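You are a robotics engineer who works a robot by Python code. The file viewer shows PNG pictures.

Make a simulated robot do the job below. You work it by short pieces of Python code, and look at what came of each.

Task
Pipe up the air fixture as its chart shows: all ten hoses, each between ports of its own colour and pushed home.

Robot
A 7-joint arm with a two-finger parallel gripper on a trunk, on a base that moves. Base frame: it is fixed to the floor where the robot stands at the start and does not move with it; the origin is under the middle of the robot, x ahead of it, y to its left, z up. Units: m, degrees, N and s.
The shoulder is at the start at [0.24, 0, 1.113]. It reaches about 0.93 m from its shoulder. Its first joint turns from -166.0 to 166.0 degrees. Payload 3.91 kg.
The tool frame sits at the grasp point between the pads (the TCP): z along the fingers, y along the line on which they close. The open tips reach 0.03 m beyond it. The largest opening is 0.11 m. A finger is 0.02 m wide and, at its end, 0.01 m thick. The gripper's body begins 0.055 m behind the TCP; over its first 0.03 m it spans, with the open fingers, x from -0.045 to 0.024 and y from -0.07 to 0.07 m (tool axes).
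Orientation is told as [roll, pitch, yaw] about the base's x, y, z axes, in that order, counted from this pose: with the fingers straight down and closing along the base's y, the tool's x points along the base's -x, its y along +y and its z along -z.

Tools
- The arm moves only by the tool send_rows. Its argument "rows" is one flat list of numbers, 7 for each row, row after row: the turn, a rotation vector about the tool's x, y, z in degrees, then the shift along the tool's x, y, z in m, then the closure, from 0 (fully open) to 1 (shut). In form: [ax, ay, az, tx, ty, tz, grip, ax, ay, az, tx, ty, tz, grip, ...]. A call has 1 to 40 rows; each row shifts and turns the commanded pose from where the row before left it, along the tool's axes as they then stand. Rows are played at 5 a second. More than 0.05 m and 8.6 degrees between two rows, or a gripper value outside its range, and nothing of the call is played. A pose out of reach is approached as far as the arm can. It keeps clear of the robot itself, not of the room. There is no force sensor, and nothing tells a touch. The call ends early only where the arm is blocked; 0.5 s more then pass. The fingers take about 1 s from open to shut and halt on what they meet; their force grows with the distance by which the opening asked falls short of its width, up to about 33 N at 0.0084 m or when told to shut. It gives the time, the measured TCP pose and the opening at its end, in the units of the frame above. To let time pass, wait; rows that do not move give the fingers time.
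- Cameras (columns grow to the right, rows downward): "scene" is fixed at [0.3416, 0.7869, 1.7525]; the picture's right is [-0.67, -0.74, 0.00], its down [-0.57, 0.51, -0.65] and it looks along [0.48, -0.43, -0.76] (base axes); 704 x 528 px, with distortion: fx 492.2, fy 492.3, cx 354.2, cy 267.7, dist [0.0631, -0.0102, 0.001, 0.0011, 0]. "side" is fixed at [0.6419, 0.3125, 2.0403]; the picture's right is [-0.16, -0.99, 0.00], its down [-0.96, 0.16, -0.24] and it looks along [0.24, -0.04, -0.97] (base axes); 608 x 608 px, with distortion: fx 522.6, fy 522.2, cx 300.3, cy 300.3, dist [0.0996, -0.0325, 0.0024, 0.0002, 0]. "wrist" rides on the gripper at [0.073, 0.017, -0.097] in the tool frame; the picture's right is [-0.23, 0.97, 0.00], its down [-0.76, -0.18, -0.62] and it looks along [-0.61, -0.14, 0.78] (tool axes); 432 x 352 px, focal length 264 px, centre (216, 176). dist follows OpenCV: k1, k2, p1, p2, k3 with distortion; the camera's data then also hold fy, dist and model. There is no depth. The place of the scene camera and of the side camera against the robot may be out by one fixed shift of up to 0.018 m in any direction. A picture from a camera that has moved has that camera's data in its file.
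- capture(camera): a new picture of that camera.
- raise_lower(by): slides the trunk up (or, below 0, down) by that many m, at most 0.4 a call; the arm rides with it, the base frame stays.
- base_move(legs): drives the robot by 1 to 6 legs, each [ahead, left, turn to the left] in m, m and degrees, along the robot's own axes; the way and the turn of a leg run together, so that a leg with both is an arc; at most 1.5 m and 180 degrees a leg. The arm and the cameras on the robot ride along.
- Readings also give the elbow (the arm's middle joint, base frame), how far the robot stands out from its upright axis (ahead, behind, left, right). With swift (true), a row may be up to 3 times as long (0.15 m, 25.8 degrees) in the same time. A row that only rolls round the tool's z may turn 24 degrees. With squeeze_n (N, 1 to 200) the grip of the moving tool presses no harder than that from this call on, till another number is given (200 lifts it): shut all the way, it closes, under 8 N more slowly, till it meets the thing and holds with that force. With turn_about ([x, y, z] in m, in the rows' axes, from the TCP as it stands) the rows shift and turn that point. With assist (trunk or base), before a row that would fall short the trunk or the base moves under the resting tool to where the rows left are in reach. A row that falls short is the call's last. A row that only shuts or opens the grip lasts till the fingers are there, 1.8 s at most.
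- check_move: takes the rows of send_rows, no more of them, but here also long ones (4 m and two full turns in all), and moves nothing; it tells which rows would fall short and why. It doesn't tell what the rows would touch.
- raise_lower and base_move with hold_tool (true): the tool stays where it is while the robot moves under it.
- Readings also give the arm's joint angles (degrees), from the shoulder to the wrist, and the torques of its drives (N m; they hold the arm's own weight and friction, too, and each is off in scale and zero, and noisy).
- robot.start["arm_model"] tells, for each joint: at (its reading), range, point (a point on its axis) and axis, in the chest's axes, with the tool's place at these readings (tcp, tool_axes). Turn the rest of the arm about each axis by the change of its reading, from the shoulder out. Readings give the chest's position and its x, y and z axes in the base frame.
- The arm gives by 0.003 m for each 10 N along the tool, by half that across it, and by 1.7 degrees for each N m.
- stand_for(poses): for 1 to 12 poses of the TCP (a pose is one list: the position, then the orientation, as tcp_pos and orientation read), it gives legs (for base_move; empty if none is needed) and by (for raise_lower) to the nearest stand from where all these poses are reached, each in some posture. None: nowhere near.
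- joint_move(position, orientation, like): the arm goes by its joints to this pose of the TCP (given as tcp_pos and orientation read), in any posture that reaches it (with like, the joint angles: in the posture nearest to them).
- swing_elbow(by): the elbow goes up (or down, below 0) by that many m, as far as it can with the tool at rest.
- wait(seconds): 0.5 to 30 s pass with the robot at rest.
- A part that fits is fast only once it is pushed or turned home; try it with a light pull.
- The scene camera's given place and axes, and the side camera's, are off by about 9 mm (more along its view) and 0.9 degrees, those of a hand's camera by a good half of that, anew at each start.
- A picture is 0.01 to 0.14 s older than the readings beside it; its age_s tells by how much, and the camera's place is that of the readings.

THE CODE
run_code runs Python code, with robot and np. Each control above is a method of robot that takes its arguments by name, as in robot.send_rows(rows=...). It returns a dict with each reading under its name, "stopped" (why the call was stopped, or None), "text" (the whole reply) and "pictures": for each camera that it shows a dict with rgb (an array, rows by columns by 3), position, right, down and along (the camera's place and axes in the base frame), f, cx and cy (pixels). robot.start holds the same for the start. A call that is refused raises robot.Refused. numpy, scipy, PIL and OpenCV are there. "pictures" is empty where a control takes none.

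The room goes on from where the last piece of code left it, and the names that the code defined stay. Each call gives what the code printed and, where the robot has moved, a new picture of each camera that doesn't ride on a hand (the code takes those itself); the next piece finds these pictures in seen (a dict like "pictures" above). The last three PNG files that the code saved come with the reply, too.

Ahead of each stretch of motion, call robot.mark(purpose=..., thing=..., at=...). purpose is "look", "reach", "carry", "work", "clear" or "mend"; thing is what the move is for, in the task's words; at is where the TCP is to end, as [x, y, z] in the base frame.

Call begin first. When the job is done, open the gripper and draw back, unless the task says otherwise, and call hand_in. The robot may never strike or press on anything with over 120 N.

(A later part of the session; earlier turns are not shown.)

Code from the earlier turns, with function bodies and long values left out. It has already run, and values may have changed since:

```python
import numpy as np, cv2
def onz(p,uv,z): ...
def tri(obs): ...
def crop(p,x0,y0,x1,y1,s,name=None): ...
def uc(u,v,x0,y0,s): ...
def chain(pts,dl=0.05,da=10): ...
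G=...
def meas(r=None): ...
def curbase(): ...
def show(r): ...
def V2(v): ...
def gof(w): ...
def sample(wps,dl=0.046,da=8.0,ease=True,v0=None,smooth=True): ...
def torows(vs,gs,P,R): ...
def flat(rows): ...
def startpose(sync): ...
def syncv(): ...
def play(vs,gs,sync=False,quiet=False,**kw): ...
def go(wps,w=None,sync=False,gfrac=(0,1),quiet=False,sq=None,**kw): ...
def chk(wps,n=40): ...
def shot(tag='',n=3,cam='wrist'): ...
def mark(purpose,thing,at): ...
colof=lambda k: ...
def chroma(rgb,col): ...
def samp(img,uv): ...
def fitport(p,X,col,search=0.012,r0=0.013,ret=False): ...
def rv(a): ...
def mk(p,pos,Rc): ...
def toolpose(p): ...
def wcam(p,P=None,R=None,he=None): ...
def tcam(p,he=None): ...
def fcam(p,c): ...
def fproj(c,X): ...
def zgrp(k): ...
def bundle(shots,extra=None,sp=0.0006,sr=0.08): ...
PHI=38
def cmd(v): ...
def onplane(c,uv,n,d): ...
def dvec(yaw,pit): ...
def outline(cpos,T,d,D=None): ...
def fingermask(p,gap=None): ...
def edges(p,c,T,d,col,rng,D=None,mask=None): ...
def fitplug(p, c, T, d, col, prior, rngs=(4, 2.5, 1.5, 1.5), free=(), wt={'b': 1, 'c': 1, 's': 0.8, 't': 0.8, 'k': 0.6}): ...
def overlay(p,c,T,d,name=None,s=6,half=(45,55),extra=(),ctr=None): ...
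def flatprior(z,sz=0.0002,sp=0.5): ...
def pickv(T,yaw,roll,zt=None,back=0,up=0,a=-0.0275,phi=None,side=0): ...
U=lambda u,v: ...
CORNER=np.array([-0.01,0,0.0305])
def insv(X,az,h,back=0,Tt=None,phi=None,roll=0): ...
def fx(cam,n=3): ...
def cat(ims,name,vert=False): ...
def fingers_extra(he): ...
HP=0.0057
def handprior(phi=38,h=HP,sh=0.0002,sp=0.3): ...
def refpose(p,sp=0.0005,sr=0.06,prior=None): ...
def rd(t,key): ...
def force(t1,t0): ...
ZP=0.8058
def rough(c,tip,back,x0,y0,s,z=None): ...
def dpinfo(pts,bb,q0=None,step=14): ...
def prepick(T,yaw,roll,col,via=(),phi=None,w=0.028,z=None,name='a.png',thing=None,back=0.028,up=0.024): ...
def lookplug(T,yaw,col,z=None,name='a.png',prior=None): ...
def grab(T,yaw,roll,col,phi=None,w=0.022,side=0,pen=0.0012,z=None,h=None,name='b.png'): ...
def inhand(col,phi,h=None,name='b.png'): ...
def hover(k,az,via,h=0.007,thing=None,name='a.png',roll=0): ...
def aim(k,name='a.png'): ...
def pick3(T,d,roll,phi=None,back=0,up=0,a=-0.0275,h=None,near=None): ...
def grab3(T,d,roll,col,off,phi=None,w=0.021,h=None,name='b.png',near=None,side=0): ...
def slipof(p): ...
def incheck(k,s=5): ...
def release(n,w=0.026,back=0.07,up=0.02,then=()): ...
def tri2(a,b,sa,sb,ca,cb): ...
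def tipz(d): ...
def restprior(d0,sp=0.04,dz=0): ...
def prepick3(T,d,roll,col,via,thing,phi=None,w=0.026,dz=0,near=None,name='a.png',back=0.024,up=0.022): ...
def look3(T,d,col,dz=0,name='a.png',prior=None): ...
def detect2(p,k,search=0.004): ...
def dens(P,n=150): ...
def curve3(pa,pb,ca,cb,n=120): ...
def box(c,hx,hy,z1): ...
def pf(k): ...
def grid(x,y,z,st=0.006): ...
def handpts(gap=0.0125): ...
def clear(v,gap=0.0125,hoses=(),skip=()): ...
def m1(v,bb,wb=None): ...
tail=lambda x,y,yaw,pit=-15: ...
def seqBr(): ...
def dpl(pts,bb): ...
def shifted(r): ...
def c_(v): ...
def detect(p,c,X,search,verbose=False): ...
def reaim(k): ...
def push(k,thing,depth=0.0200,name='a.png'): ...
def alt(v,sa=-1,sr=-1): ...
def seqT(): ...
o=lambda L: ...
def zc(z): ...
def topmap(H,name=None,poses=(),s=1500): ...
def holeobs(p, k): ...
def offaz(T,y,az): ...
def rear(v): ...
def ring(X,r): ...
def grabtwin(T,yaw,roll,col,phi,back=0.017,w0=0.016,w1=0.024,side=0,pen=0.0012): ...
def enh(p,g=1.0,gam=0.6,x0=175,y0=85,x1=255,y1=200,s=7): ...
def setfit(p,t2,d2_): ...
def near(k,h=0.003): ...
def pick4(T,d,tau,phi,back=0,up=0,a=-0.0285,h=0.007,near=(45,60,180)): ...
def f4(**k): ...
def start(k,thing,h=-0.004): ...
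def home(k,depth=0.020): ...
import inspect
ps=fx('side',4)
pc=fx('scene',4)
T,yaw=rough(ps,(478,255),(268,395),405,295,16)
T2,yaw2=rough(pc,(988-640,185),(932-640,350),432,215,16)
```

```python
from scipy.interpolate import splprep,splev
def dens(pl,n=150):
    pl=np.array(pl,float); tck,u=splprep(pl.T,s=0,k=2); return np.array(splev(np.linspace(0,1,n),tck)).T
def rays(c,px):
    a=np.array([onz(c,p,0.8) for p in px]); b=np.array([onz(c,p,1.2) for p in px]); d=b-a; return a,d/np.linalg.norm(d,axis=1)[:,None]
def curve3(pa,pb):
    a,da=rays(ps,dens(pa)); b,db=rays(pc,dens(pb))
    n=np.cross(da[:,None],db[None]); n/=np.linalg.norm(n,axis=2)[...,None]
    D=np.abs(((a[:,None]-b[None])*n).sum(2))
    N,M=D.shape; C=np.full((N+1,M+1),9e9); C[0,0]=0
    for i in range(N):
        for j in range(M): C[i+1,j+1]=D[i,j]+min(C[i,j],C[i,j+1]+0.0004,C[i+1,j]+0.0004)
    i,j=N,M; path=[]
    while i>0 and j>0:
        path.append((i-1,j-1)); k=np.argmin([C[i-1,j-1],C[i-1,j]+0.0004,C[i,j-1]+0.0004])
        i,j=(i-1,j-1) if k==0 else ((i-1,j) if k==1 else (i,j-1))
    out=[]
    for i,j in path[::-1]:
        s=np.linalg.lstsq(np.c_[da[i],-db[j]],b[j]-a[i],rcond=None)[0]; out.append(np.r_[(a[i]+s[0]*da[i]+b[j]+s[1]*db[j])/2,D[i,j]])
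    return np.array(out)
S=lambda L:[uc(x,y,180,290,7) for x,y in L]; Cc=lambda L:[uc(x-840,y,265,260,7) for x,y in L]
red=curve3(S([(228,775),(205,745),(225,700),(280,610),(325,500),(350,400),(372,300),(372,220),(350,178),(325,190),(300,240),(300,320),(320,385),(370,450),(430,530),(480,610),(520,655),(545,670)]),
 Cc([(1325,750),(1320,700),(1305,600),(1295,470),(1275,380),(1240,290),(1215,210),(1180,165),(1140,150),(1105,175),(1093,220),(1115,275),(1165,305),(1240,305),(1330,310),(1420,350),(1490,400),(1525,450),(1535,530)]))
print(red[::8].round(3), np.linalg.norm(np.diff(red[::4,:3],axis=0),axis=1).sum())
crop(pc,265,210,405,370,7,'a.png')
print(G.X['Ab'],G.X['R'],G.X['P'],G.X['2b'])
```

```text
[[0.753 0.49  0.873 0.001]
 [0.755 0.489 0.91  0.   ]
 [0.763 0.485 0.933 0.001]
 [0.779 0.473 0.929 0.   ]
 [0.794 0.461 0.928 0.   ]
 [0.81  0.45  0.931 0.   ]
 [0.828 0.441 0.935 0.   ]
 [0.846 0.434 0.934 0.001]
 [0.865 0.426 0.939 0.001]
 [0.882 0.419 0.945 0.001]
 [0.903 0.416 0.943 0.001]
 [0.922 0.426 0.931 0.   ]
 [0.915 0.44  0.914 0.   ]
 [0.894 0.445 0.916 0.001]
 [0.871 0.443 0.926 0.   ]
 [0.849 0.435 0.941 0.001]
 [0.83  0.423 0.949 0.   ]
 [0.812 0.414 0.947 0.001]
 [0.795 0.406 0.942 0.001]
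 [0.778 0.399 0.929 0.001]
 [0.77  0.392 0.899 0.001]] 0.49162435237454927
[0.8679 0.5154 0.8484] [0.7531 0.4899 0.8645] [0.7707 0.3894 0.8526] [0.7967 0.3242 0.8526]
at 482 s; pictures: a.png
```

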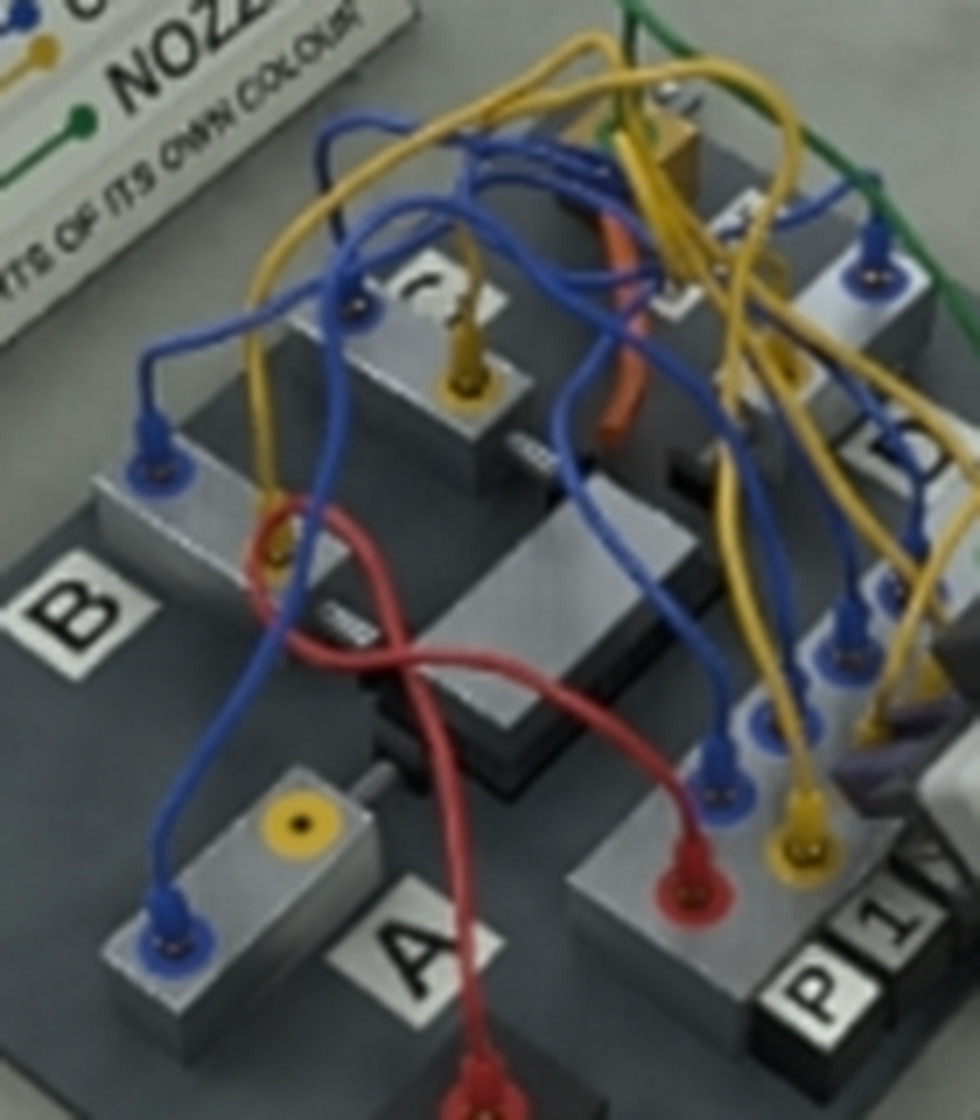

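```python
C2=lambda L:[uc(x,y,265,210,7) for x,y in L]
blu=curve3(S([(120,435),(105,405),(150,385),(230,350),(290,285),(335,215),(355,155),(400,128),(460,118),(520,140),(555,200),(590,260),(650,315),(700,380),(720,450),(728,540)]),
 C2([(172,935),(160,870),(170,815),(220,735),(280,630),(320,500),(338,400),(335,300),(360,235),(420,200),(480,220),(560,290),(650,350),(720,410),(765,510),(785,620),(788,700)]))
print(blu[::8].round(3), np.linalg.norm(np.diff(blu[::4,:3],axis=0),axis=1).sum())
H=[red[:,:3],blu[:,:3]]
for az in (-70,-60,-50,-45,-40,-35,-30):
    for h,b in ((-0.011,0),(0.009,0),(0.02,0.03),(0.04,0.06),(0.08,0.1)):
        v=insv(G.X['Ay'],az,h,b); print(az,h,b,clear(v,hoses=H))
print({k:(v.min(0).round(3),v.max(0).round(3)) for k,v in handpts(0.0125).items()})
```

```text
[[0.87  0.515 0.851 0.   ]
 [0.872 0.513 0.89  0.   ]
 [0.871 0.5   0.918 0.001]
 [0.869 0.483 0.936 0.   ]
 [0.87  0.465 0.952 0.   ]
 [0.872 0.452 0.974 0.001]
 [0.864 0.447 1.013 0.   ]
 [0.869 0.434 1.031 0.   ]
 [0.882 0.424 1.025 0.   ]
 [0.894 0.415 1.034 0.   ]
 [0.904 0.405 1.039 0.002]
 [0.907 0.39  1.047 0.   ]
 [0.905 0.375 1.048 0.001]
 [0.897 0.362 1.039 0.001]
 [0.883 0.357 1.034 0.001]
 [0.87  0.353 1.023 0.001]
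 [0.859 0.344 1.011 0.001]
 [0.848 0.334 0.998 0.   ]
 [0.836 0.326 0.985 0.   ]
 [0.822 0.323 0.969 0.   ]
 [0.809 0.323 0.944 0.   ]
 [0.801 0.324 0.915 0.   ]
 [0.798 0.325 0.877 0.002]] 0.5270939661220712
-70 -0.011 0 {'fing': '4 box5 h0:41 h1:2', 'body': '18 Ab h0:18 h1:8', 'cam': '64 Ab h0:114 h1:75', 'wrist': '88 R h0:84 h1:79'}
-70 0.009 0 {'fing': '22 Ab h0:30 h1:1', 'body': '38 Ab h0:27 h1:14', 'cam': '76 Ab h0:114 h1:79', 'wrist': '103 R h0:97 h1:83'}
-70 0.02 0.03 {'fing': '8 Ab h0:48 h1:2', 'body': '58 Ab h0:46 h1:43', 'cam': '106 Ab h0:134 h1:111', 'wrist': '124 R h0:122 h1:115'}
-70 0.04 0.06 {'fing': '24 Ab h0:64 h1:12', 'body': '92 R h0:75 h1:79', 'cam': '134 bench h0:160 h1:146', 'wrist': '155 R h0:155 h1:149'}
-70 0.08 0.1 {'fing': '79 Ab h0:88 h1:66', 'body': '145 R h0:128 h1:135', 'cam': '174 bench h0:203 h1:198', 'wrist': '209 R h0:210 h1:202'}
-60 -0.011 0 {'fing': '4 box5 h0:41 h1:1', 'body': '19 Ab h0:6 h1:3', 'cam': '67 Ab h0:95 h1:78', 'wrist': '75 R h0:69 h1:77'}
-60 0.009 0 {'fing': '20 Ab h0:29 h1:4', 'body': '35 R h0:12 h1:16', 'cam': '78 Ab h0:95 h1:82', 'wrist': '91 R h0:84 h1:80'}
-60 0.02 0.03 {'fing': '7 Ab h0:44 h1:4', 'body': '47 R h0:31 h1:45', 'cam': '103 box2 h0:114 h1:114', 'wrist': '111 R h0:108 h1:112'}
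-60 0.04 0.06 {'fing': '25 Ab h0:55 h1:13', 'body': '77 R h0:61 h1:81', 'cam': '134 bench h0:140 h1:148', 'wrist': '142 R h0:142 h1:147'}
-60 0.08 0.1 {'fing': '80 Ab h0:72 h1:67', 'body': '129 R h0:115 h1:134', 'cam': '174 bench h0:184 h1:200', 'wrist': '196 R h0:197 h1:199'}
-50 -0.011 0 {'fing': '4 box5 h0:35 h1:3', 'body': '20 Ab h0:3 h1:7', 'cam': '53 box2 h0:75 h1:82', 'wrist': '62 R h0:56 h1:74'}
-50 0.009 0 {'fing': '17 Ab h0:27 h1:4', 'body': '36 R h0:3 h1:17', 'cam': '66 box2 h0:75 h1:86', 'wrist': '80 R h0:72 h1:78'}
-50 0.02 0.03 {'fing': '9 Ab h0:36 h1:10', 'body': '42 R h0:15 h1:47', 'cam': '91 R h0:94 h1:118', 'wrist': '99 R h0:96 h1:109'}
-50 0.04 0.06 {'fing': '29 Ab h0:44 h1:18', 'body': '67 R h0:48 h1:83', 'cam': '118 R h0:121 h1:152', 'wrist': '130 R h0:130 h1:144'}
-50 0.08 0.1 {'fing': '69 R h0:56 h1:71', 'body': '115 R h0:103 h1:131', 'cam': '167 R h0:165 h1:204', 'wrist': '185 R h0:185 h1:197'}
-45 -0.011 0 {'fing': '4 box5 h0:32 h1:6', 'body': '22 Ab h0:4 h1:11', 'cam': '46 box2 h0:64 h1:85', 'wrist': '57 R h0:50 h1:72'}
-45 0.009 0 {'fing': '17 Ab h0:26 h1:4', 'body': '39 R h0:4 h1:17', 'cam': '60 box2 h0:65 h1:88', 'wrist': '75 R h0:67 h1:76'}
-45 0.02 0.03 {'fing': '11 Ab h0:32 h1:12', 'body': '42 R h0:10 h1:48', 'cam': '81 R h0:84 h1:120', 'wrist': '94 R h0:91 h1:108'}
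-45 0.04 0.06 {'fing': '32 Ab h0:37 h1:22', 'body': '61 R h0:44 h1:84', 'cam': '109 R h0:112 h1:154', 'wrist': '125 R h0:125 h1:142'}
-45 0.08 0.1 {'fing': '62 R h0:47 h1:72', 'body': '110 R h0:96 h1:130', 'cam': '160 R h0:157 h1:206', 'wrist': '180 R h0:181 h1:195'}
-40 -0.011 0 {'fing': '4 box5 h0:28 h1:9', 'body': '24 Ab h0:5 h1:14', 'cam': '40 box2 h0:54 h1:89', 'wrist': '52 R h0:45 h1:71'}
-40 0.009 0 {'fing': '17 Ab h0:24 h1:6', 'body': '41 Ab h0:4 h1:18', 'cam': '54 box2 h0:55 h1:91', 'wrist': '71 R h0:62 h1:74'}
-40 0.02 0.03 {'fing': '14 Ab h0:28 h1:15', 'body': '40 R h0:10 h1:50', 'cam': '72 R h0:74 h1:123', 'wrist': '89 R h0:87 h1:106'}
-40 0.04 0.06 {'fing': '36 Ab h0:30 h1:26', 'body': '56 R h0:42 h1:83', 'cam': '101 R h0:103 h1:157', 'wrist': '121 R h0:121 h1:141'}
-40 0.08 0.1 {'fing': '56 R h0:38 h1:74', 'body': '105 R h0:89 h1:128', 'cam': '153 R h0:149 h1:208', 'wrist': '176 R h0:177 h1:194'}
-35 -0.011 0 {'fing': '4 box5 h0:25 h1:11', 'body': '27 Ab h0:1 h1:17', 'cam': '33 box2 h0:43 h1:92', 'wrist': '48 R h0:41 h1:69'}
-35 0.009 0 {'fing': '18 Ab h0:21 h1:6', 'body': '43 Ab h0:1 h1:20', 'cam': '44 R h0:45 h1:94', 'wrist': '67 R h0:58 h1:73'}
-35 0.02 0.03 {'fing': '18 Ab h0:23 h1:18', 'body': '39 R h0:6 h1:52', 'cam': '64 R h0:65 h1:125', 'wrist': '86 R h0:84 h1:104'}
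-35 0.04 0.06 {'fing': '39 Ab h0:22 h1:29', 'body': '53 R h0:35 h1:81', 'cam': '94 R h0:94 h1:159', 'wrist': '117 R h0:118 h1:139'}
-35 0.08 0.1 {'fing': '52 R h0:30 h1:76', 'body': '102 R h0:83 h1:126', 'cam': '147 R h0:142 h1:211', 'wrist': '172 R h0:175 h1:192'}
-30 -0.011 0 {'fing': '4 box5 h0:23 h1:13', 'body': '30 Ab h0:4 h1:17', 'cam': '25 box2 h0:33 h1:96', 'wrist': '45 R h0:39 h1:68'}
-30 0.009 0 {'fing': '19 Ab h0:18 h1:6', 'body': '45 Ab h0:6 h1:21', 'cam': '35 R h0:35 h1:97', 'wrist': '65 R h0:55 h1:71'}
-30 0.02 0.03 {'fing': '21 Ab h0:16 h1:20', 'body': '38 R h0:8 h1:52', 'cam': '56 R h0:57 h1:129', 'wrist': '83 R h0:81 h1:103'}
-30 0.04 0.06 {'fing': '38 R h0:14 h1:33', 'body': '53 R h0:27 h1:80', 'cam': '88 R h0:86 h1:162', 'wrist': '114 R h0:116 h1:138'}
-30 0.08 0.1 {'fing': '49 R h0:22 h1:78', 'body': '99 R h0:79 h1:125', 'cam': '142 R h0:136 h1:213', 'wrist': '170 R h0:173 h1:191'}
{'fing': (array([-0.012, -0.022, -0.042]), array([0.012, 0.022, 0.03 ])), 'body': (array([-0.048, -0.07 , -0.125]), array([ 0.026,  0.07 , -0.04 ])), 'cam': (array([ 0.055, -0.003, -0.135]), array([ 0.1  ,  0.04 , -0.085])), 'wrist': (array([-0.05 , -0.05 , -0.255]), array([ 0.05 ,  0.05 , -0.115]))}
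at 482 s; pictures: none, as the robot has not moved
```

```python
am=robot.start['arm_model']; print(am if not isinstance(am,dict) else {k:(v if k!='joints' else [j['range'] for j in v]) for k,v in am.items()})
from scipy.spatial.transform import Rotation as Rot_
a=V2(np.array([0,0,0,0,50,0.]))[1]; b=V2(np.array([0,0,0,0,50,10.]))[1]; print(np.degrees(Rot_.from_matrix(a.T@b).as_rotvec()))
T=np.array([0.8818,-0.0548,ZP]); yaw=-65
vn=G.v.copy(); z=V2(vn)[1][:,2]; e1=vn.copy(); e1[:3]+=-0.07*z+[0,0,0.02]
for roll in (180,-180):
    vp=cmd(pickv(T,yaw,roll,zt=ZP-HP,phi=40)); v1=vp+[-0.02,0.04,0.07,0,0,0]
    via=[e1,np.array([0.68,0.22,1.02,-15,50,roll*0.3]),np.array([0.74,0.08,0.99,-45,45,roll*0.75]),v1,vp]
    print(roll,chk(via)[0]); print(dpl([G.v]+via,curbase()))
for bb in [curbase(),(0.1,0.1,0,1.164),(0.1,0.2,0,1.164),(0.1,0.3,0,1.164),(0.14,0.3,0,1.164),(0.14,0.4,0,1.164),(0.18,0.4,0,1.164),(0.14,0.5,0,1.164),(0.14,0.4,-20,1.164),(0.14,0.5,-20,1.164)]:
    print(bb,[round(m1(insv(G.X['Ay'],az,-0.011),bb)) for az in (-50,-42,-35)],round(m1(insv(G.X['Ay'],-42,0.1,0.1),bb)),round(m1(pickv(T,yaw,180,zt=ZP-HP,phi=40),bb)))
```

```text
{'at': [-114.74, 91.82, 53.99, 130.62, -116.71, -115.17, -22.51], 'range': [[-164.0, 164.0], [-66.0, 124.0], [-147.0, 147.0], [2.0, 147.0], [-164.0, 164.0], [-115.0, 115.0], [-172.0, 172.0]], 'point': [[0.1, 0.0, 0.1], [0.1, 0.0, 0.0], [0.0548, 0.098, 0.0034], [-0.0244, 0.3381, 0.0322], [0.0777, 0.3299, 0.0955], [0.2824, 0.2449, 0.1996], [0.2824, 0.2449, 0.1296]], 'axis': [[0.0, 0.0, -1.0], [0.9082, 0.4186, 0.0], [-0.4183, 0.9077, 0.0317], [0.5232, 0.2694, -0.8085], [0.8359, -0.3469, 0.4254], [-0.3833, -0.9236, 0.0001], [0.0001, -0.0001, -1.0]], 'slides': [False, False, False, False, False, False, False], 'tcp': [0.2824, 0.2449, -0.0054],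 'tool_axes': [[-1.0, 0.0005, -0.0001], [0.0005, 1.0, -0.0001], [0.0001, -0.0001, -1.0]]}
[ 0. -0. 10.]
180 would fall short: row 26, 27, 28, 29, 30, 31, 32, 33 (row 26: joint 7 at its end (1 is at the shoulder); short by 0.005 m and 4.0 degrees; another posture of the arm reaches the last pose; with assist the robot looks for a place from which the rows are in reach)
m 3 at 1/25 [-102, 45, 63, 106, 124, 81, -168]
-180 every row is in reach
m 46 at 12/25 [-109, 77, 83, 121, -96, -63, -68]
(0.0802, -0.1035, 0.9, np.float64(1.1641)) [-99, -99, -99] -99 41
(0.1, 0.1, 0, 1.164) [42, 49, 48] 37 26
(0.1, 0.2, 0, 1.164) [47, 46, 45] 42 20
(0.1, 0.3, 0, 1.164) [44, 44, 43] 44 27
(0.14, 0.3, 0, 1.164) [43, 43, 43] 43 32
(0.14, 0.4, 0, 1.164) [43, 43, 42] 40 34
(0.18, 0.4, 0, 1.164) [42, 41, 39] 28 38
(0.14, 0.5, 0, 1.164) [42, 41, 41] 22 36
(0.14, 0.4, -20, 1.164) [43, 43, 43] 44 29
(0.14, 0.5, -20, 1.164) [43, 43, 42] 40 35
at 482 s; pictures: scene, side
```

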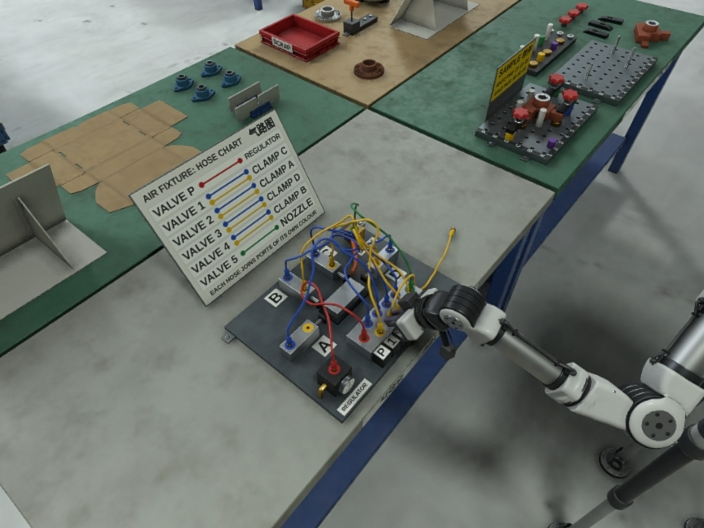

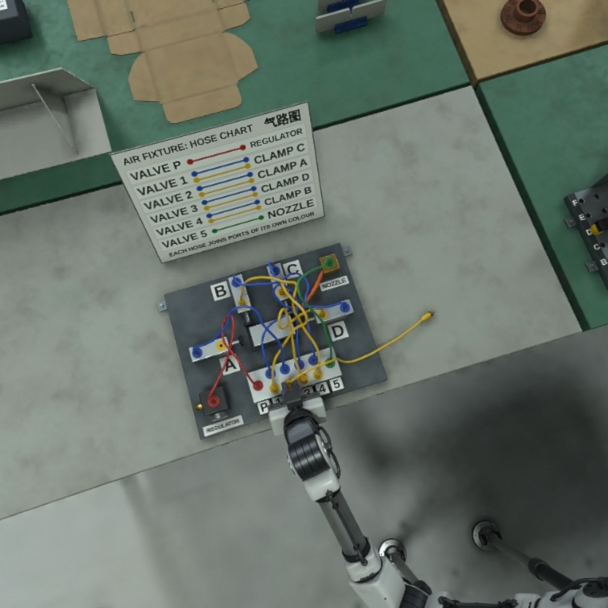

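```python
S2=lambda L:[uc(x,y,260,270,5) for x,y in L]; C3=lambda L:[uc(x-1000,y,350,200,5) for x,y in L]
yel=curve3(S2([(148,565),(180,535),(250,497),(330,465),(380,443),(410,455),(460,458),(560,415),(650,365),(740,305),(810,250)]),
  C3([(1195,575),(1215,520),(1240,450),(1280,395),(1310,375),(1322,410),(1345,450),(1395,400),(1440,335),(1480,255),(1503,185)]))
print(yel[::10].round(3))
gp=[[G.X['5'][0],G.X['5'][1],z] for z in np.linspace(0.85,0.93,10)]
vp=cmd(pickv(T,yaw,-180,zt=ZP-HP,back=0.028,up=0.024,phi=40)); v1=vp.copy(); v1[:3]+=-0.02*dvec(np.radians(yaw),0)+[0,0,0.045]
via=[np.array([0.675,0.23,1.02,-12,50,-45]),np.array([0.74,0.09,1.00,-45,46,-125])]
for v in chain([e1]+via+[v1,vp],0.04,20): print(v.round(2),clear(v,0.028,hoses=[yel[:,:3]]))
print(chk([e1]+via+[v1,vp])[0])
```

```text
[[ 0.764  0.32   0.877  0.003]
 [ 0.766  0.312  0.897  0.001]
 [ 0.771  0.3    0.911  0.   ]
 [ 0.773  0.291  0.929  0.   ]
 [ 0.777  0.274  0.935  0.   ]
 [ 0.781  0.253  0.935  0.001]
 [ 0.788  0.231  0.919  0.   ]
 [ 0.798  0.208  0.88   0.001]
 [ 0.796  0.192  0.831  0.001]
 [ 0.794  0.172  0.812  0.001]
 [ 0.792  0.155  0.832  0.   ]
 [ 0.798  0.132  0.829  0.   ]
 [ 0.808  0.107  0.819  0.   ]
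 [ 0.816  0.083  0.814  0.   ]
 [ 0.825  0.06   0.812  0.   ]
 [ 0.835  0.037  0.81   0.   ]
 [ 0.846  0.014  0.809  0.   ]
 [ 0.858 -0.008  0.809  0.   ]]
Traceback (most recent call last):
  File "code204", line 8, in <module>
    for v in chain([e1]+via+[v1,vp],0.04,20): print(v.round(2),clear(v,0.028,hoses=[yel[:,:3]]))
                                                    ^^^^^^^
AttributeError: 'tuple' object has no attribute 'round'. Did you mean: 'count'?
at 482 s; pictures: none, as the robot has not moved
```

```python
def along(pts,n=3):
    o=[]
    for a,b in zip(pts[:-1],pts[1:]): o+=[a+(b-a)*s for s in np.arange(n)/n]
    return o+[pts[-1]]
for v in along([e1]+via+[v1,vp]): print(v.round(2),clear(v,0.028,hoses=[yel[:,:3]]))
print(chk([e1]+via+[v1,vp])[0])
```

```text
[ 0.69  0.31  0.96  6.   50.    0.  ] {'fing': '68 1y h0:51', 'body': '138 1y h0:116', 'cam': '163 bench h0:191', 'wrist': '211 box1 h0:205'}
[  0.69   0.29   0.98   0.    50.   -15.  ] {'fing': '88 2y h0:67', 'body': '157 1y h0:134', 'cam': '178 bench h0:202', 'wrist': '230 1y h0:227'}
[  0.68   0.26   1.    -6.    50.   -30.  ] {'fing': '108 3y h0:84', 'body': '175 2y h0:152', 'cam': '197 bench h0:219', 'wrist': '248 2y h0:243'}
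[  0.68   0.23   1.02 -12.    50.   -45.  ] {'fing': '128 4y h0:104', 'body': '193 3y h0:169', 'cam': '221 bench h0:239', 'wrist': '264 2y h0:257'}
[  0.7    0.18   1.01 -23.    48.67 -71.67] {'fing': '120 4y h0:101', 'body': '174 4y h0:155', 'cam': '231 bench h0:232', 'wrist': '240 3y h0:228'}
[  0.72   0.14   1.01 -34.    47.33 -98.33] {'fing': '128 box1 h0:121', 'body': '163 box1 h0:139', 'cam': '234 box1 h0:238', 'wrist': '216 4y h0:202'}
[   0.74    0.09    1.    -45.     46.   -125.  ] {'fing': '150 box9 h0:150', 'body': '159 box1 h0:139', 'cam': '249 box1 h0:248', 'wrist': '197 4y h0:178'}
[   0.77    0.07    0.97  -51.67   44.   -143.33] {'fing': '119 box9 h0:124', 'body': '124 5 h0:111', 'cam': '230 5 h0:219', 'wrist': '150 5 h0:131'}
[   0.81    0.05    0.93  -58.33   42.   -161.67] {'fing': '97 bench h0:91', 'body': '101 5 h0:91', 'cam': '205 5 h0:196', 'wrist': '107 5 h0:94'}
[   0.84    0.03    0.9   -65.     40.   -180.  ] {'fing': '68 bench h0:62', 'body': '60 Db h0:75', 'cam': '169 Db h0:176', 'wrist': '83 5 h0:71'}
[   0.84    0.02    0.88  -65.     40.   -180.  ] {'fing': '53 bench h0:47', 'body': '56 Db h0:63', 'cam': '162 Db h0:168', 'wrist': '76 5 h0:63'}
[   0.85    0.02    0.87  -65.     40.   -180.  ] {'fing': '38 bench h0:33', 'body': '52 Db h0:50', 'cam': '157 Db h0:153', 'wrist': '69 5 h0:57'}
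[   0.85    0.01    0.85  -65.     40.   -180.  ] {'fing': '23 bench h0:21', 'body': '42 box9 h0:36', 'cam': '144 box9 h0:139', 'wrist': '62 5 h0:50'}
every row is in reach
at 482 s; pictures: scene, side
```

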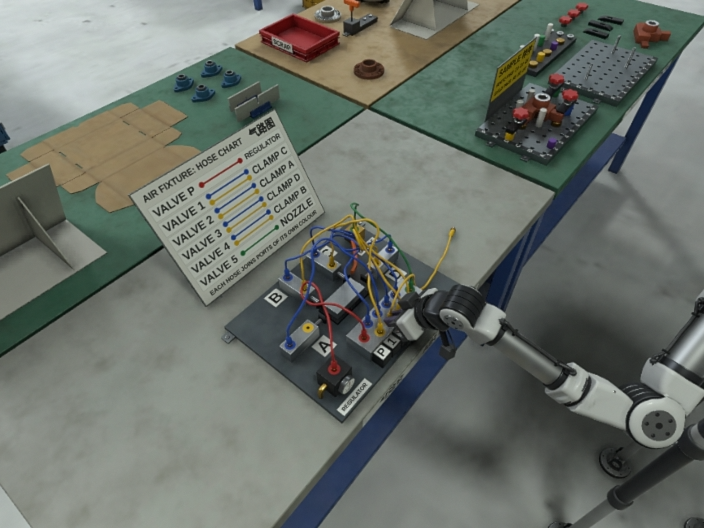

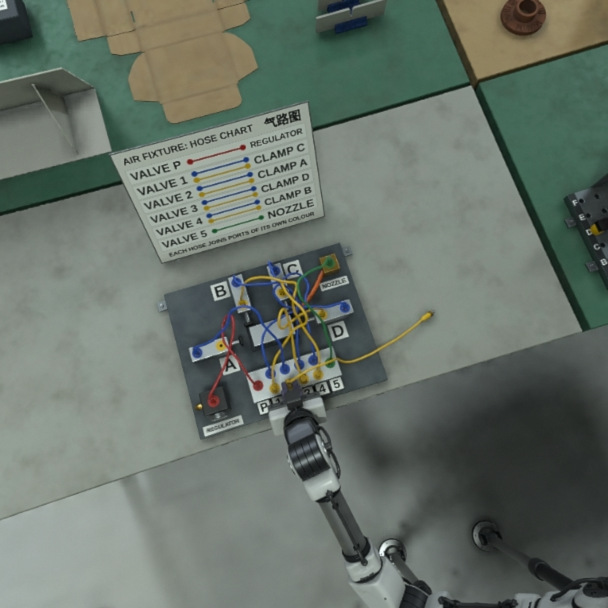

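```python
mark('clear','yellow plug in valve 2',e1[:3])
ok=release(G.n,w=0.020,back=0.07,up=0.02)
if ok:
    G.s2y=shot('after2y')
    via=[np.array([0.69,0.22,1.00,-14,50,-50]),np.array([0.75,0.09,0.98,-46,46,-128])]
    res=prepick(T,yaw,-180,'y',via=via,phi=40,w=0.028,thing='free plug of the last yellow hose')
    crop(G.s2y,0,0,432,260,3,'b.png')
```

```text
t 483.5 tcp [0.6954, 0.3126, 0.9622] ori [0.3, -39.9, 5.8] gap 0.0202 q [-105.6, 50.8, 65.3, 109.9, -61.6, -81.9, 8.6] stop None
   rows 6 err mm [ 1.3 -2.2  1.3] deg [ 0.22  0.12 -0.01]
t 488.2 tcp [0.8547, 0.0096, 0.8534] ori [0.1, 50.1, 115.4] gap 0.0284 q [-66.9, 39.3, 59.3, 89.4, -80.4, -85.9, -118.3] stop None
   rows 20 err mm [ 5.5 -1.2  3. ] deg [-0.12  0.02  0.32]
plug [ 0.8818 -0.0558  0.8054] yaw -65.7 {'b': (23, 0.02), 'c': (8, -0.0), 's': (9, -0.01), 't': (7, 0.43), 'k': (0, -1.09)} | free fit z 0.8076 pitch -5.1 | pose-cmd [ 5.7 -1.   3.4]
at 488 s; pictures: scene, side, a.png, b.png
```

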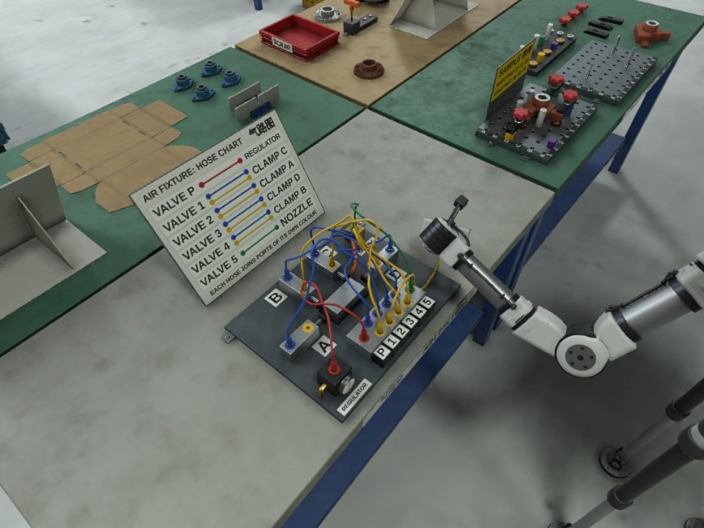

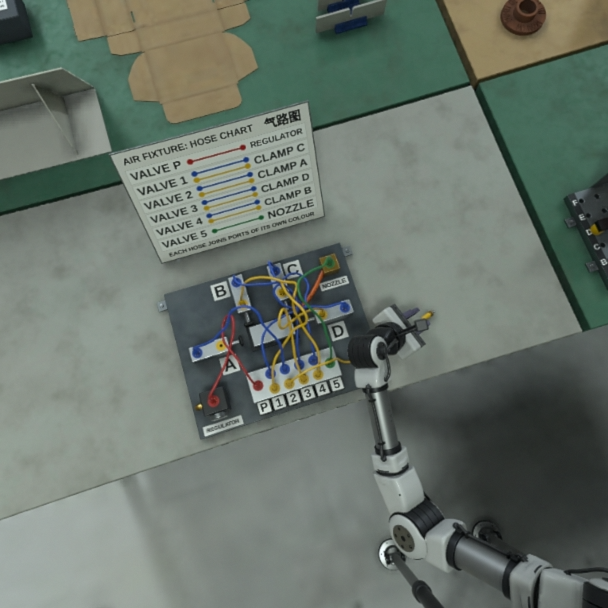

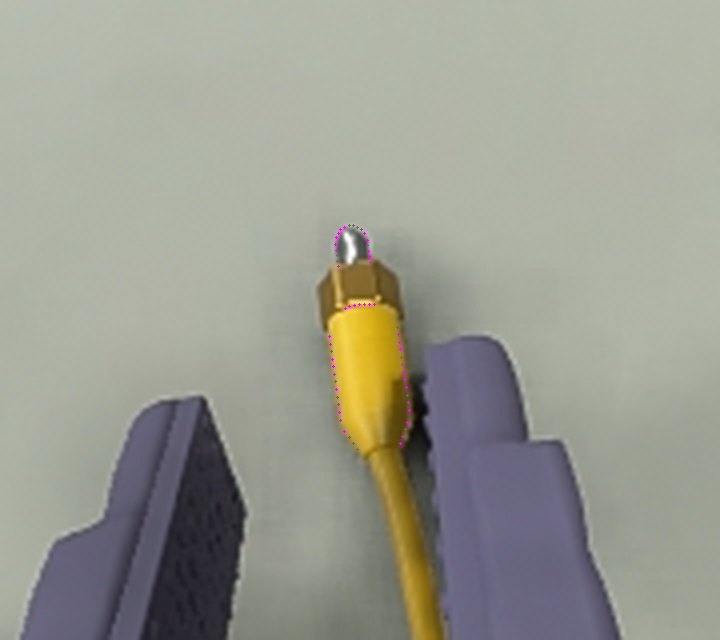

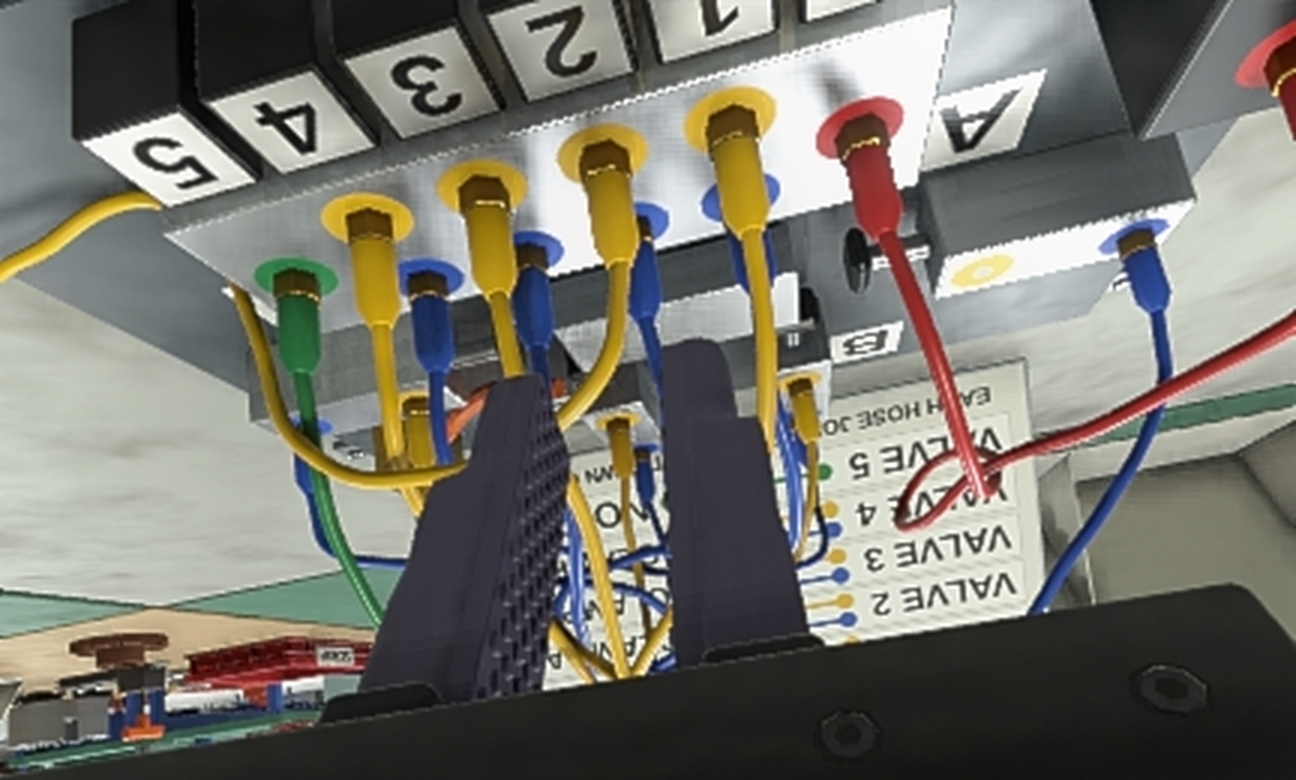

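```python
ok=grab(res[0],res[1],-180,'y',phi=40); print(ok,G.v)
```

```text
t 489.9 tcp [0.8603, -0.0138, 0.8265] ori [-0.1, 49.9, 114.3] gap 0.0124 q [-64.9, 37.2, 60.3, 88.0, -78.3, -83.7, -116.8] stop None
   rows 6 err mm [2.5 0.5 2.5] deg [ 0.12 -0.02  0.1 ]
in hand [13.5496  0.1991 49.7087] a 29.9 dy 0.010 {'b': (0, None), 'c': (3, -0.05), 's': (9, 0.12), 't': (9, 0.06), 'k': (1, -0.08)} gap 0.0124 pose-cmd [2.7 0.2 2.7] corner z 0.7994
True [   0.8578   -0.0143    0.824   -65.7253   40.     -180.    ]
at 490 s; pictures: scene, side, b.png
```

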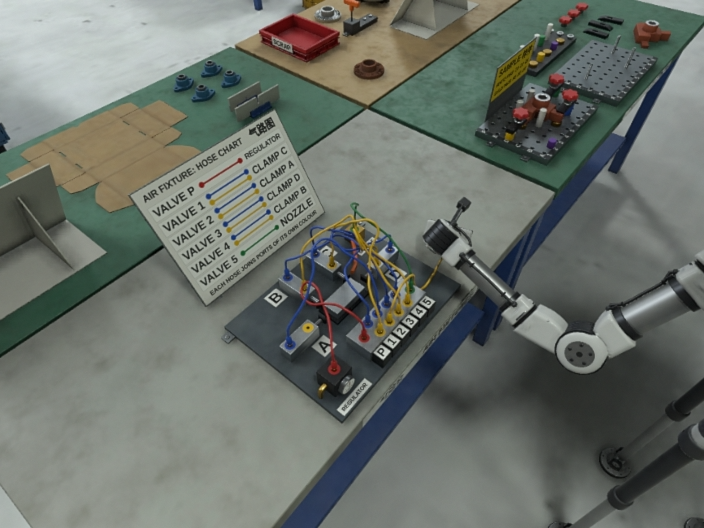

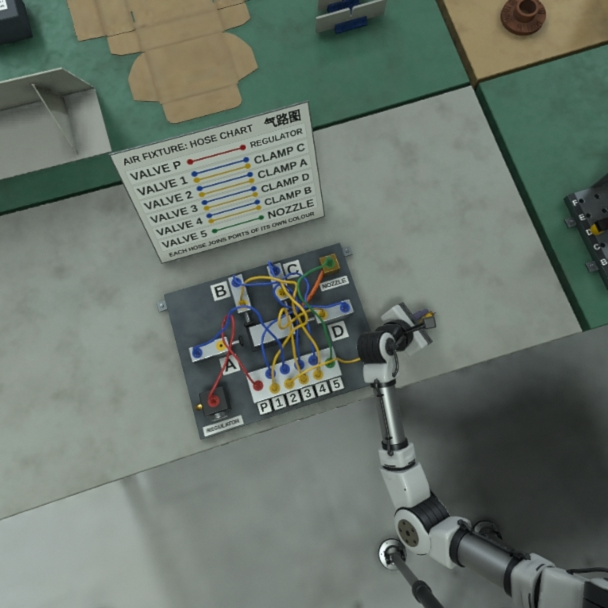

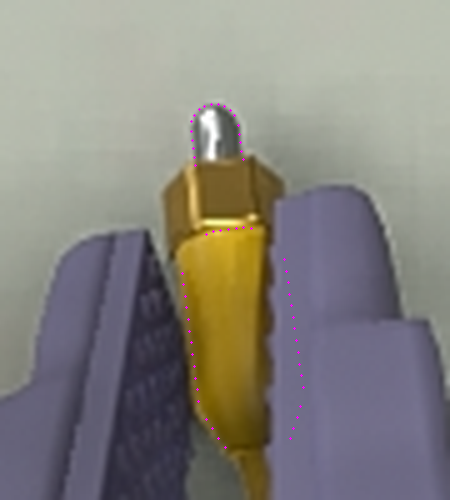

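```python
car=[np.array(x,float) for x in ([0.845,0.01,0.89,-64,40,-178],[0.77,0.08,0.99,-52,44,-130],[0.70,0.14,1.03,-42,48,-62],[0.68,0.20,1.03,-38,50,0])]
print(chk(car)[0]); print(dpl([G.v]+car,curbase()))
for v in along([G.v]+car,2):
    P,R=V2(v); rr=P+R@(G.Tt-0.045*G.dt); print(v.round(2),'dist %.2f'%np.linalg.norm(rr-G.X['2y']-[0,0,0.035]),rear(v).round(2),clear(v))
AZ=-42
app=[insv(G.X['Ay'],AZ,0.10,0.10),insv(G.X['Ay'],AZ,0.045,0.06),insv(G.X['Ay'],AZ,0.02,0.025),insv(G.X['Ay'],AZ,0.009),insv(G.X['Ay'],AZ,-0.012)]
for dx,dy in ((0,0.28),(0.02,0.3),(0.03,0.32),(0.02,0.34)):
    b=curbase(); bb=(b[0]+dx,b[1]+dy,b[2],b[3]); v0=car[-1]+[dx,dy,0,0,0,0]
    print(dx,dy,v0[:3],dpl([v0]+app,bb))
for v in along([car[-1]+[0.02,0.3,0,0,0,0]]+app,2): print(v.round(3),clear(v,hoses=H))
```

```text
every row is in reach
m 43 at 14/22 [-107, 78, 80, 118, -108, -69, -27]
[   0.86   -0.01    0.82  -65.73   40.   -180.  ] dist 0.36 [-0.41  0.91  0.  ] {'fing': '-3 bench', 'body': '25 box9', 'cam': '121 bench', 'wrist': '50 box9'}
[   0.85   -0.      0.86  -64.86   40.   -179.  ] dist 0.34 [-0.41  0.91  0.  ] {'fing': '29 bench', 'body': '50 box9', 'cam': '153 bench', 'wrist': '76 5'}
[   0.84    0.01    0.89  -64.     40.   -178.  ] dist 0.32 [-0.42  0.91  0.  ] {'fing': '62 bench', 'body': '70 Db', 'cam': '178 Db', 'wrist': '92 5'}
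[   0.81    0.05    0.94  -58.     42.   -154.  ] dist 0.28 [-0.27  0.96  0.08] {'fing': '107 bench', 'body': '113 5', 'cam': '212 box9', 'wrist': '118 5'}
[   0.77    0.08    0.99  -52.     44.   -130.  ] dist 0.25 [-0.13  0.96  0.23] {'fing': '145 box9', 'body': '136 5', 'cam': '235 box1', 'wrist': '170 5'}
[  0.74   0.11   1.01 -47.    46.   -96.  ] dist 0.23 [0.07 0.86 0.5 ] {'fing': '145 5', 'body': '148 4y', 'cam': '227 box1', 'wrist': '202 4y'}
[  0.7    0.14   1.03 -42.    48.   -62.  ] dist 0.23 [0.17 0.61 0.77] {'fing': '152 5', 'body': '174 4y', 'cam': '236 box1', 'wrist': '238 4y'}
[  0.69   0.17   1.03 -40.    49.   -31.  ] dist 0.22 [0.15 0.31 0.94] {'fing': '147 5', 'body': '182 3y', 'cam': '224 bench', 'wrist': '244 3y'}
[  0.68   0.2    1.03 -38.    50.     0.  ] dist 0.20 [0. 0. 1.] {'fing': '139 4y', 'body': '188 3y', 'cam': '210 box1', 'wrist': '250 2y'}
0 0.28 [0.68 0.48 1.03] m 42 at 0/9 [-110, 79, 79, 112, -109, -72, 39]
0.02 0.3 [0.7  0.5  1.03] m 42 at 0/9 [-110, 79, 79, 112, -109, -72, 39]
0.03 0.32 [0.71 0.52 1.03] m 43 at 0/8 [-110, 79, 79, 112, -109, -72, 39]
0.02 0.34 [0.7  0.54 1.03] m 43 at 0/8 [-110, 79, 79, 112, -109, -72, 39]
[  0.7    0.5    1.03 -38.    50.     0.  ] {'fing': '107 R h0:83 h1:141', 'body': '171 R h0:151 h1:190', 'cam': '213 R h0:200 h1:269', 'wrist': '243 R h0:247 h1:261'}
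[  0.743   0.521   1.013 -40.     50.      0.   ] {'fing': '86 R h0:57 h1:114', 'body': '146 R h0:125 h1:160', 'cam': '187 R h0:175 h1:243', 'wrist': '217 R h0:221 h1:230'}
[  0.785   0.541   0.995 -42.     50.      0.   ] {'fing': '77 R h0:53 h1:84', 'body': '126 R h0:108 h1:136', 'cam': '171 R h0:163 h1:217', 'wrist': '195 R h0:196 h1:205'}
[  0.8     0.528   0.968 -42.     50.      0.   ] {'fing': '57 R h0:39 h1:53', 'body': '94 R h0:77 h1:108', 'cam': '139 R h0:134 h1:187', 'wrist': '161 R h0:162 h1:174'}
[  0.815   0.514   0.94  -42.     50.      0.   ] {'fing': '39 Ab h0:33 h1:26', 'body': '64 R h0:48 h1:83', 'cam': '108 R h0:109 h1:158', 'wrist': '128 R h0:128 h1:144'}
[  0.828   0.503   0.928 -42.     50.      0.   ] {'fing': '22 Ab h0:31 h1:14', 'body': '51 R h0:27 h1:66', 'cam': '91 R h0:91 h1:137', 'wrist': '109 R h0:107 h1:123'}
[  0.841   0.491   0.915 -42.     50.      0.   ] {'fing': '15 Ab h0:28 h1:9', 'body': '43 R h0:11 h1:46', 'cam': '74 R h0:75 h1:117', 'wrist': '91 R h0:87 h1:103'}
[  0.85    0.483   0.91  -42.     50.      0.   ] {'fing': '18 Ab h0:26 h1:5', 'body': '40 R h0:7 h1:32', 'cam': '66 R h0:66 h1:104', 'wrist': '82 R h0:76 h1:89'}
[  0.859   0.474   0.904 -42.     50.      0.   ] {'fing': '18 Ab h0:24 h1:6', 'body': '42 R h0:6 h1:19', 'cam': '57 box2 h0:59 h1:90', 'wrist': '74 R h0:65 h1:76'}
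[  0.859   0.474   0.894 -42.     50.      0.   ] {'fing': '12 Ab h0:26 h1:3', 'body': '32 Ab h0:5 h1:14', 'cam': '50 box2 h0:58 h1:89', 'wrist': '64 R h0:56 h1:73'}
[  0.859   0.474   0.883 -42.     50.      0.   ] {'fing': '5 box5 h0:29 h1:8', 'body': '24 Ab h0:4 h1:13', 'cam': '43 box2 h0:58 h1:88', 'wrist': '55 R h0:48 h1:72'}
at 490 s; pictures: scene, side
```

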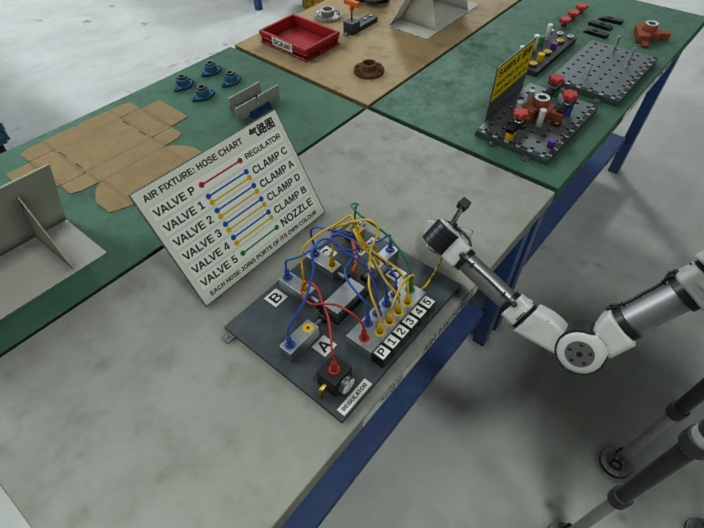

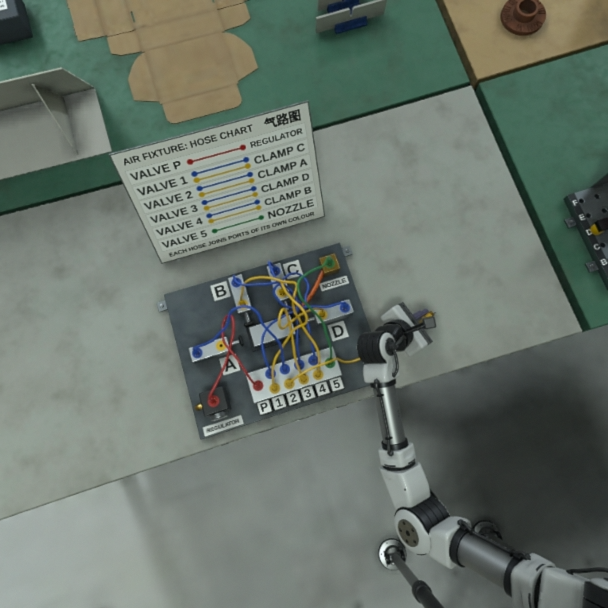

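```python
mark('carry','yellow plug to clamp A',insv(G.X['Ay'],AZ,-0.01))
ok=go(car)
ps2=fx('side',3); pc2=fx('scene',3); pw=shot('carry')
cat([crop(ps2,200,280,400,460,4),crop(pc2,300,200,480,380,4),crop(pw,0,0,432,352,1.5)],'a.png')
```

```text
t 495.2 tcp [0.6833, 0.2002, 1.0303] ori [-0.2, -40.0, -37.6] gap 0.0119 q [-97.4, 53.5, 54.9, 111.9, -89.0, -99.8, 34.6] stop None
   rows 24 err mm [3.3 0.2 0.3] deg [-0.12  0.09  0.27]
at 495 s; pictures: scene, side
```

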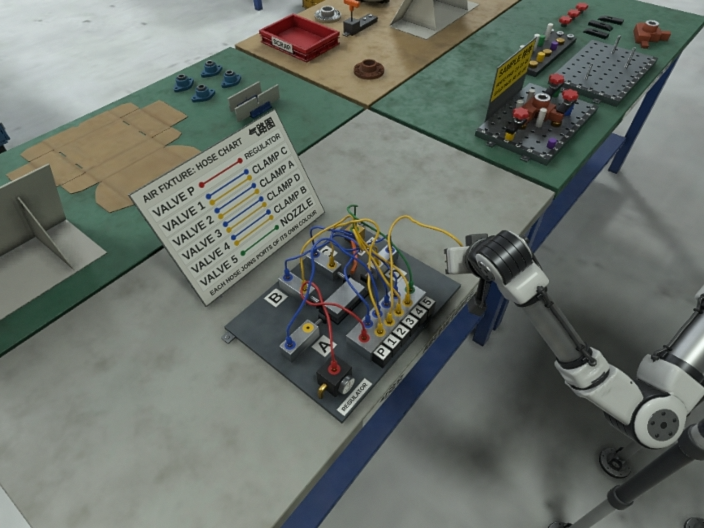

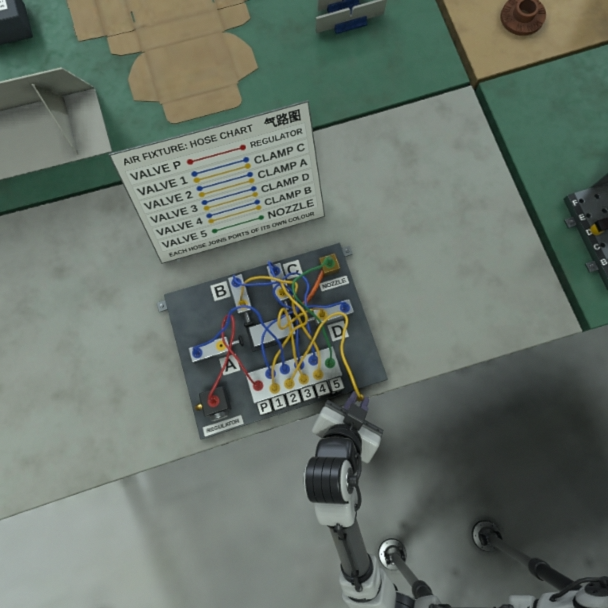

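```python
t,d,_,info=fitplug(pw,tcam(pw),G.Tt,G.dt,'y',handprior(G.phi,(G.Tt-0.028*G.dt-CORNER)@np.array([G.dt[2],0,-G.dt[0]])),rngs=(3,2.5,1.5))
print((t-G.Tt)*1000,d,G.dt,info)
i1=overlay(pw,tcam(pw),G.Tt,G.dt,None,s=5,half=(45,50))
cat([G.gim,i1,crop(pw,0,0,432,260,1.92)],'b.png')
cat([crop(ps2,200,280,400,460,4),crop(pc2,300,200,480,380,4)],'c.png')
```

```text
[-0.2473 -0.4006 -0.0815] [ 0.6406 -0.0085  0.7678] [0.6428 0.     0.766 ] {'b': (0, None), 'c': (3, 0.04), 's': (8, 0.04), 't': (9, 0.12), 'k': (7, -0.1)}
at 495 s; pictures: b.png, c.png
```

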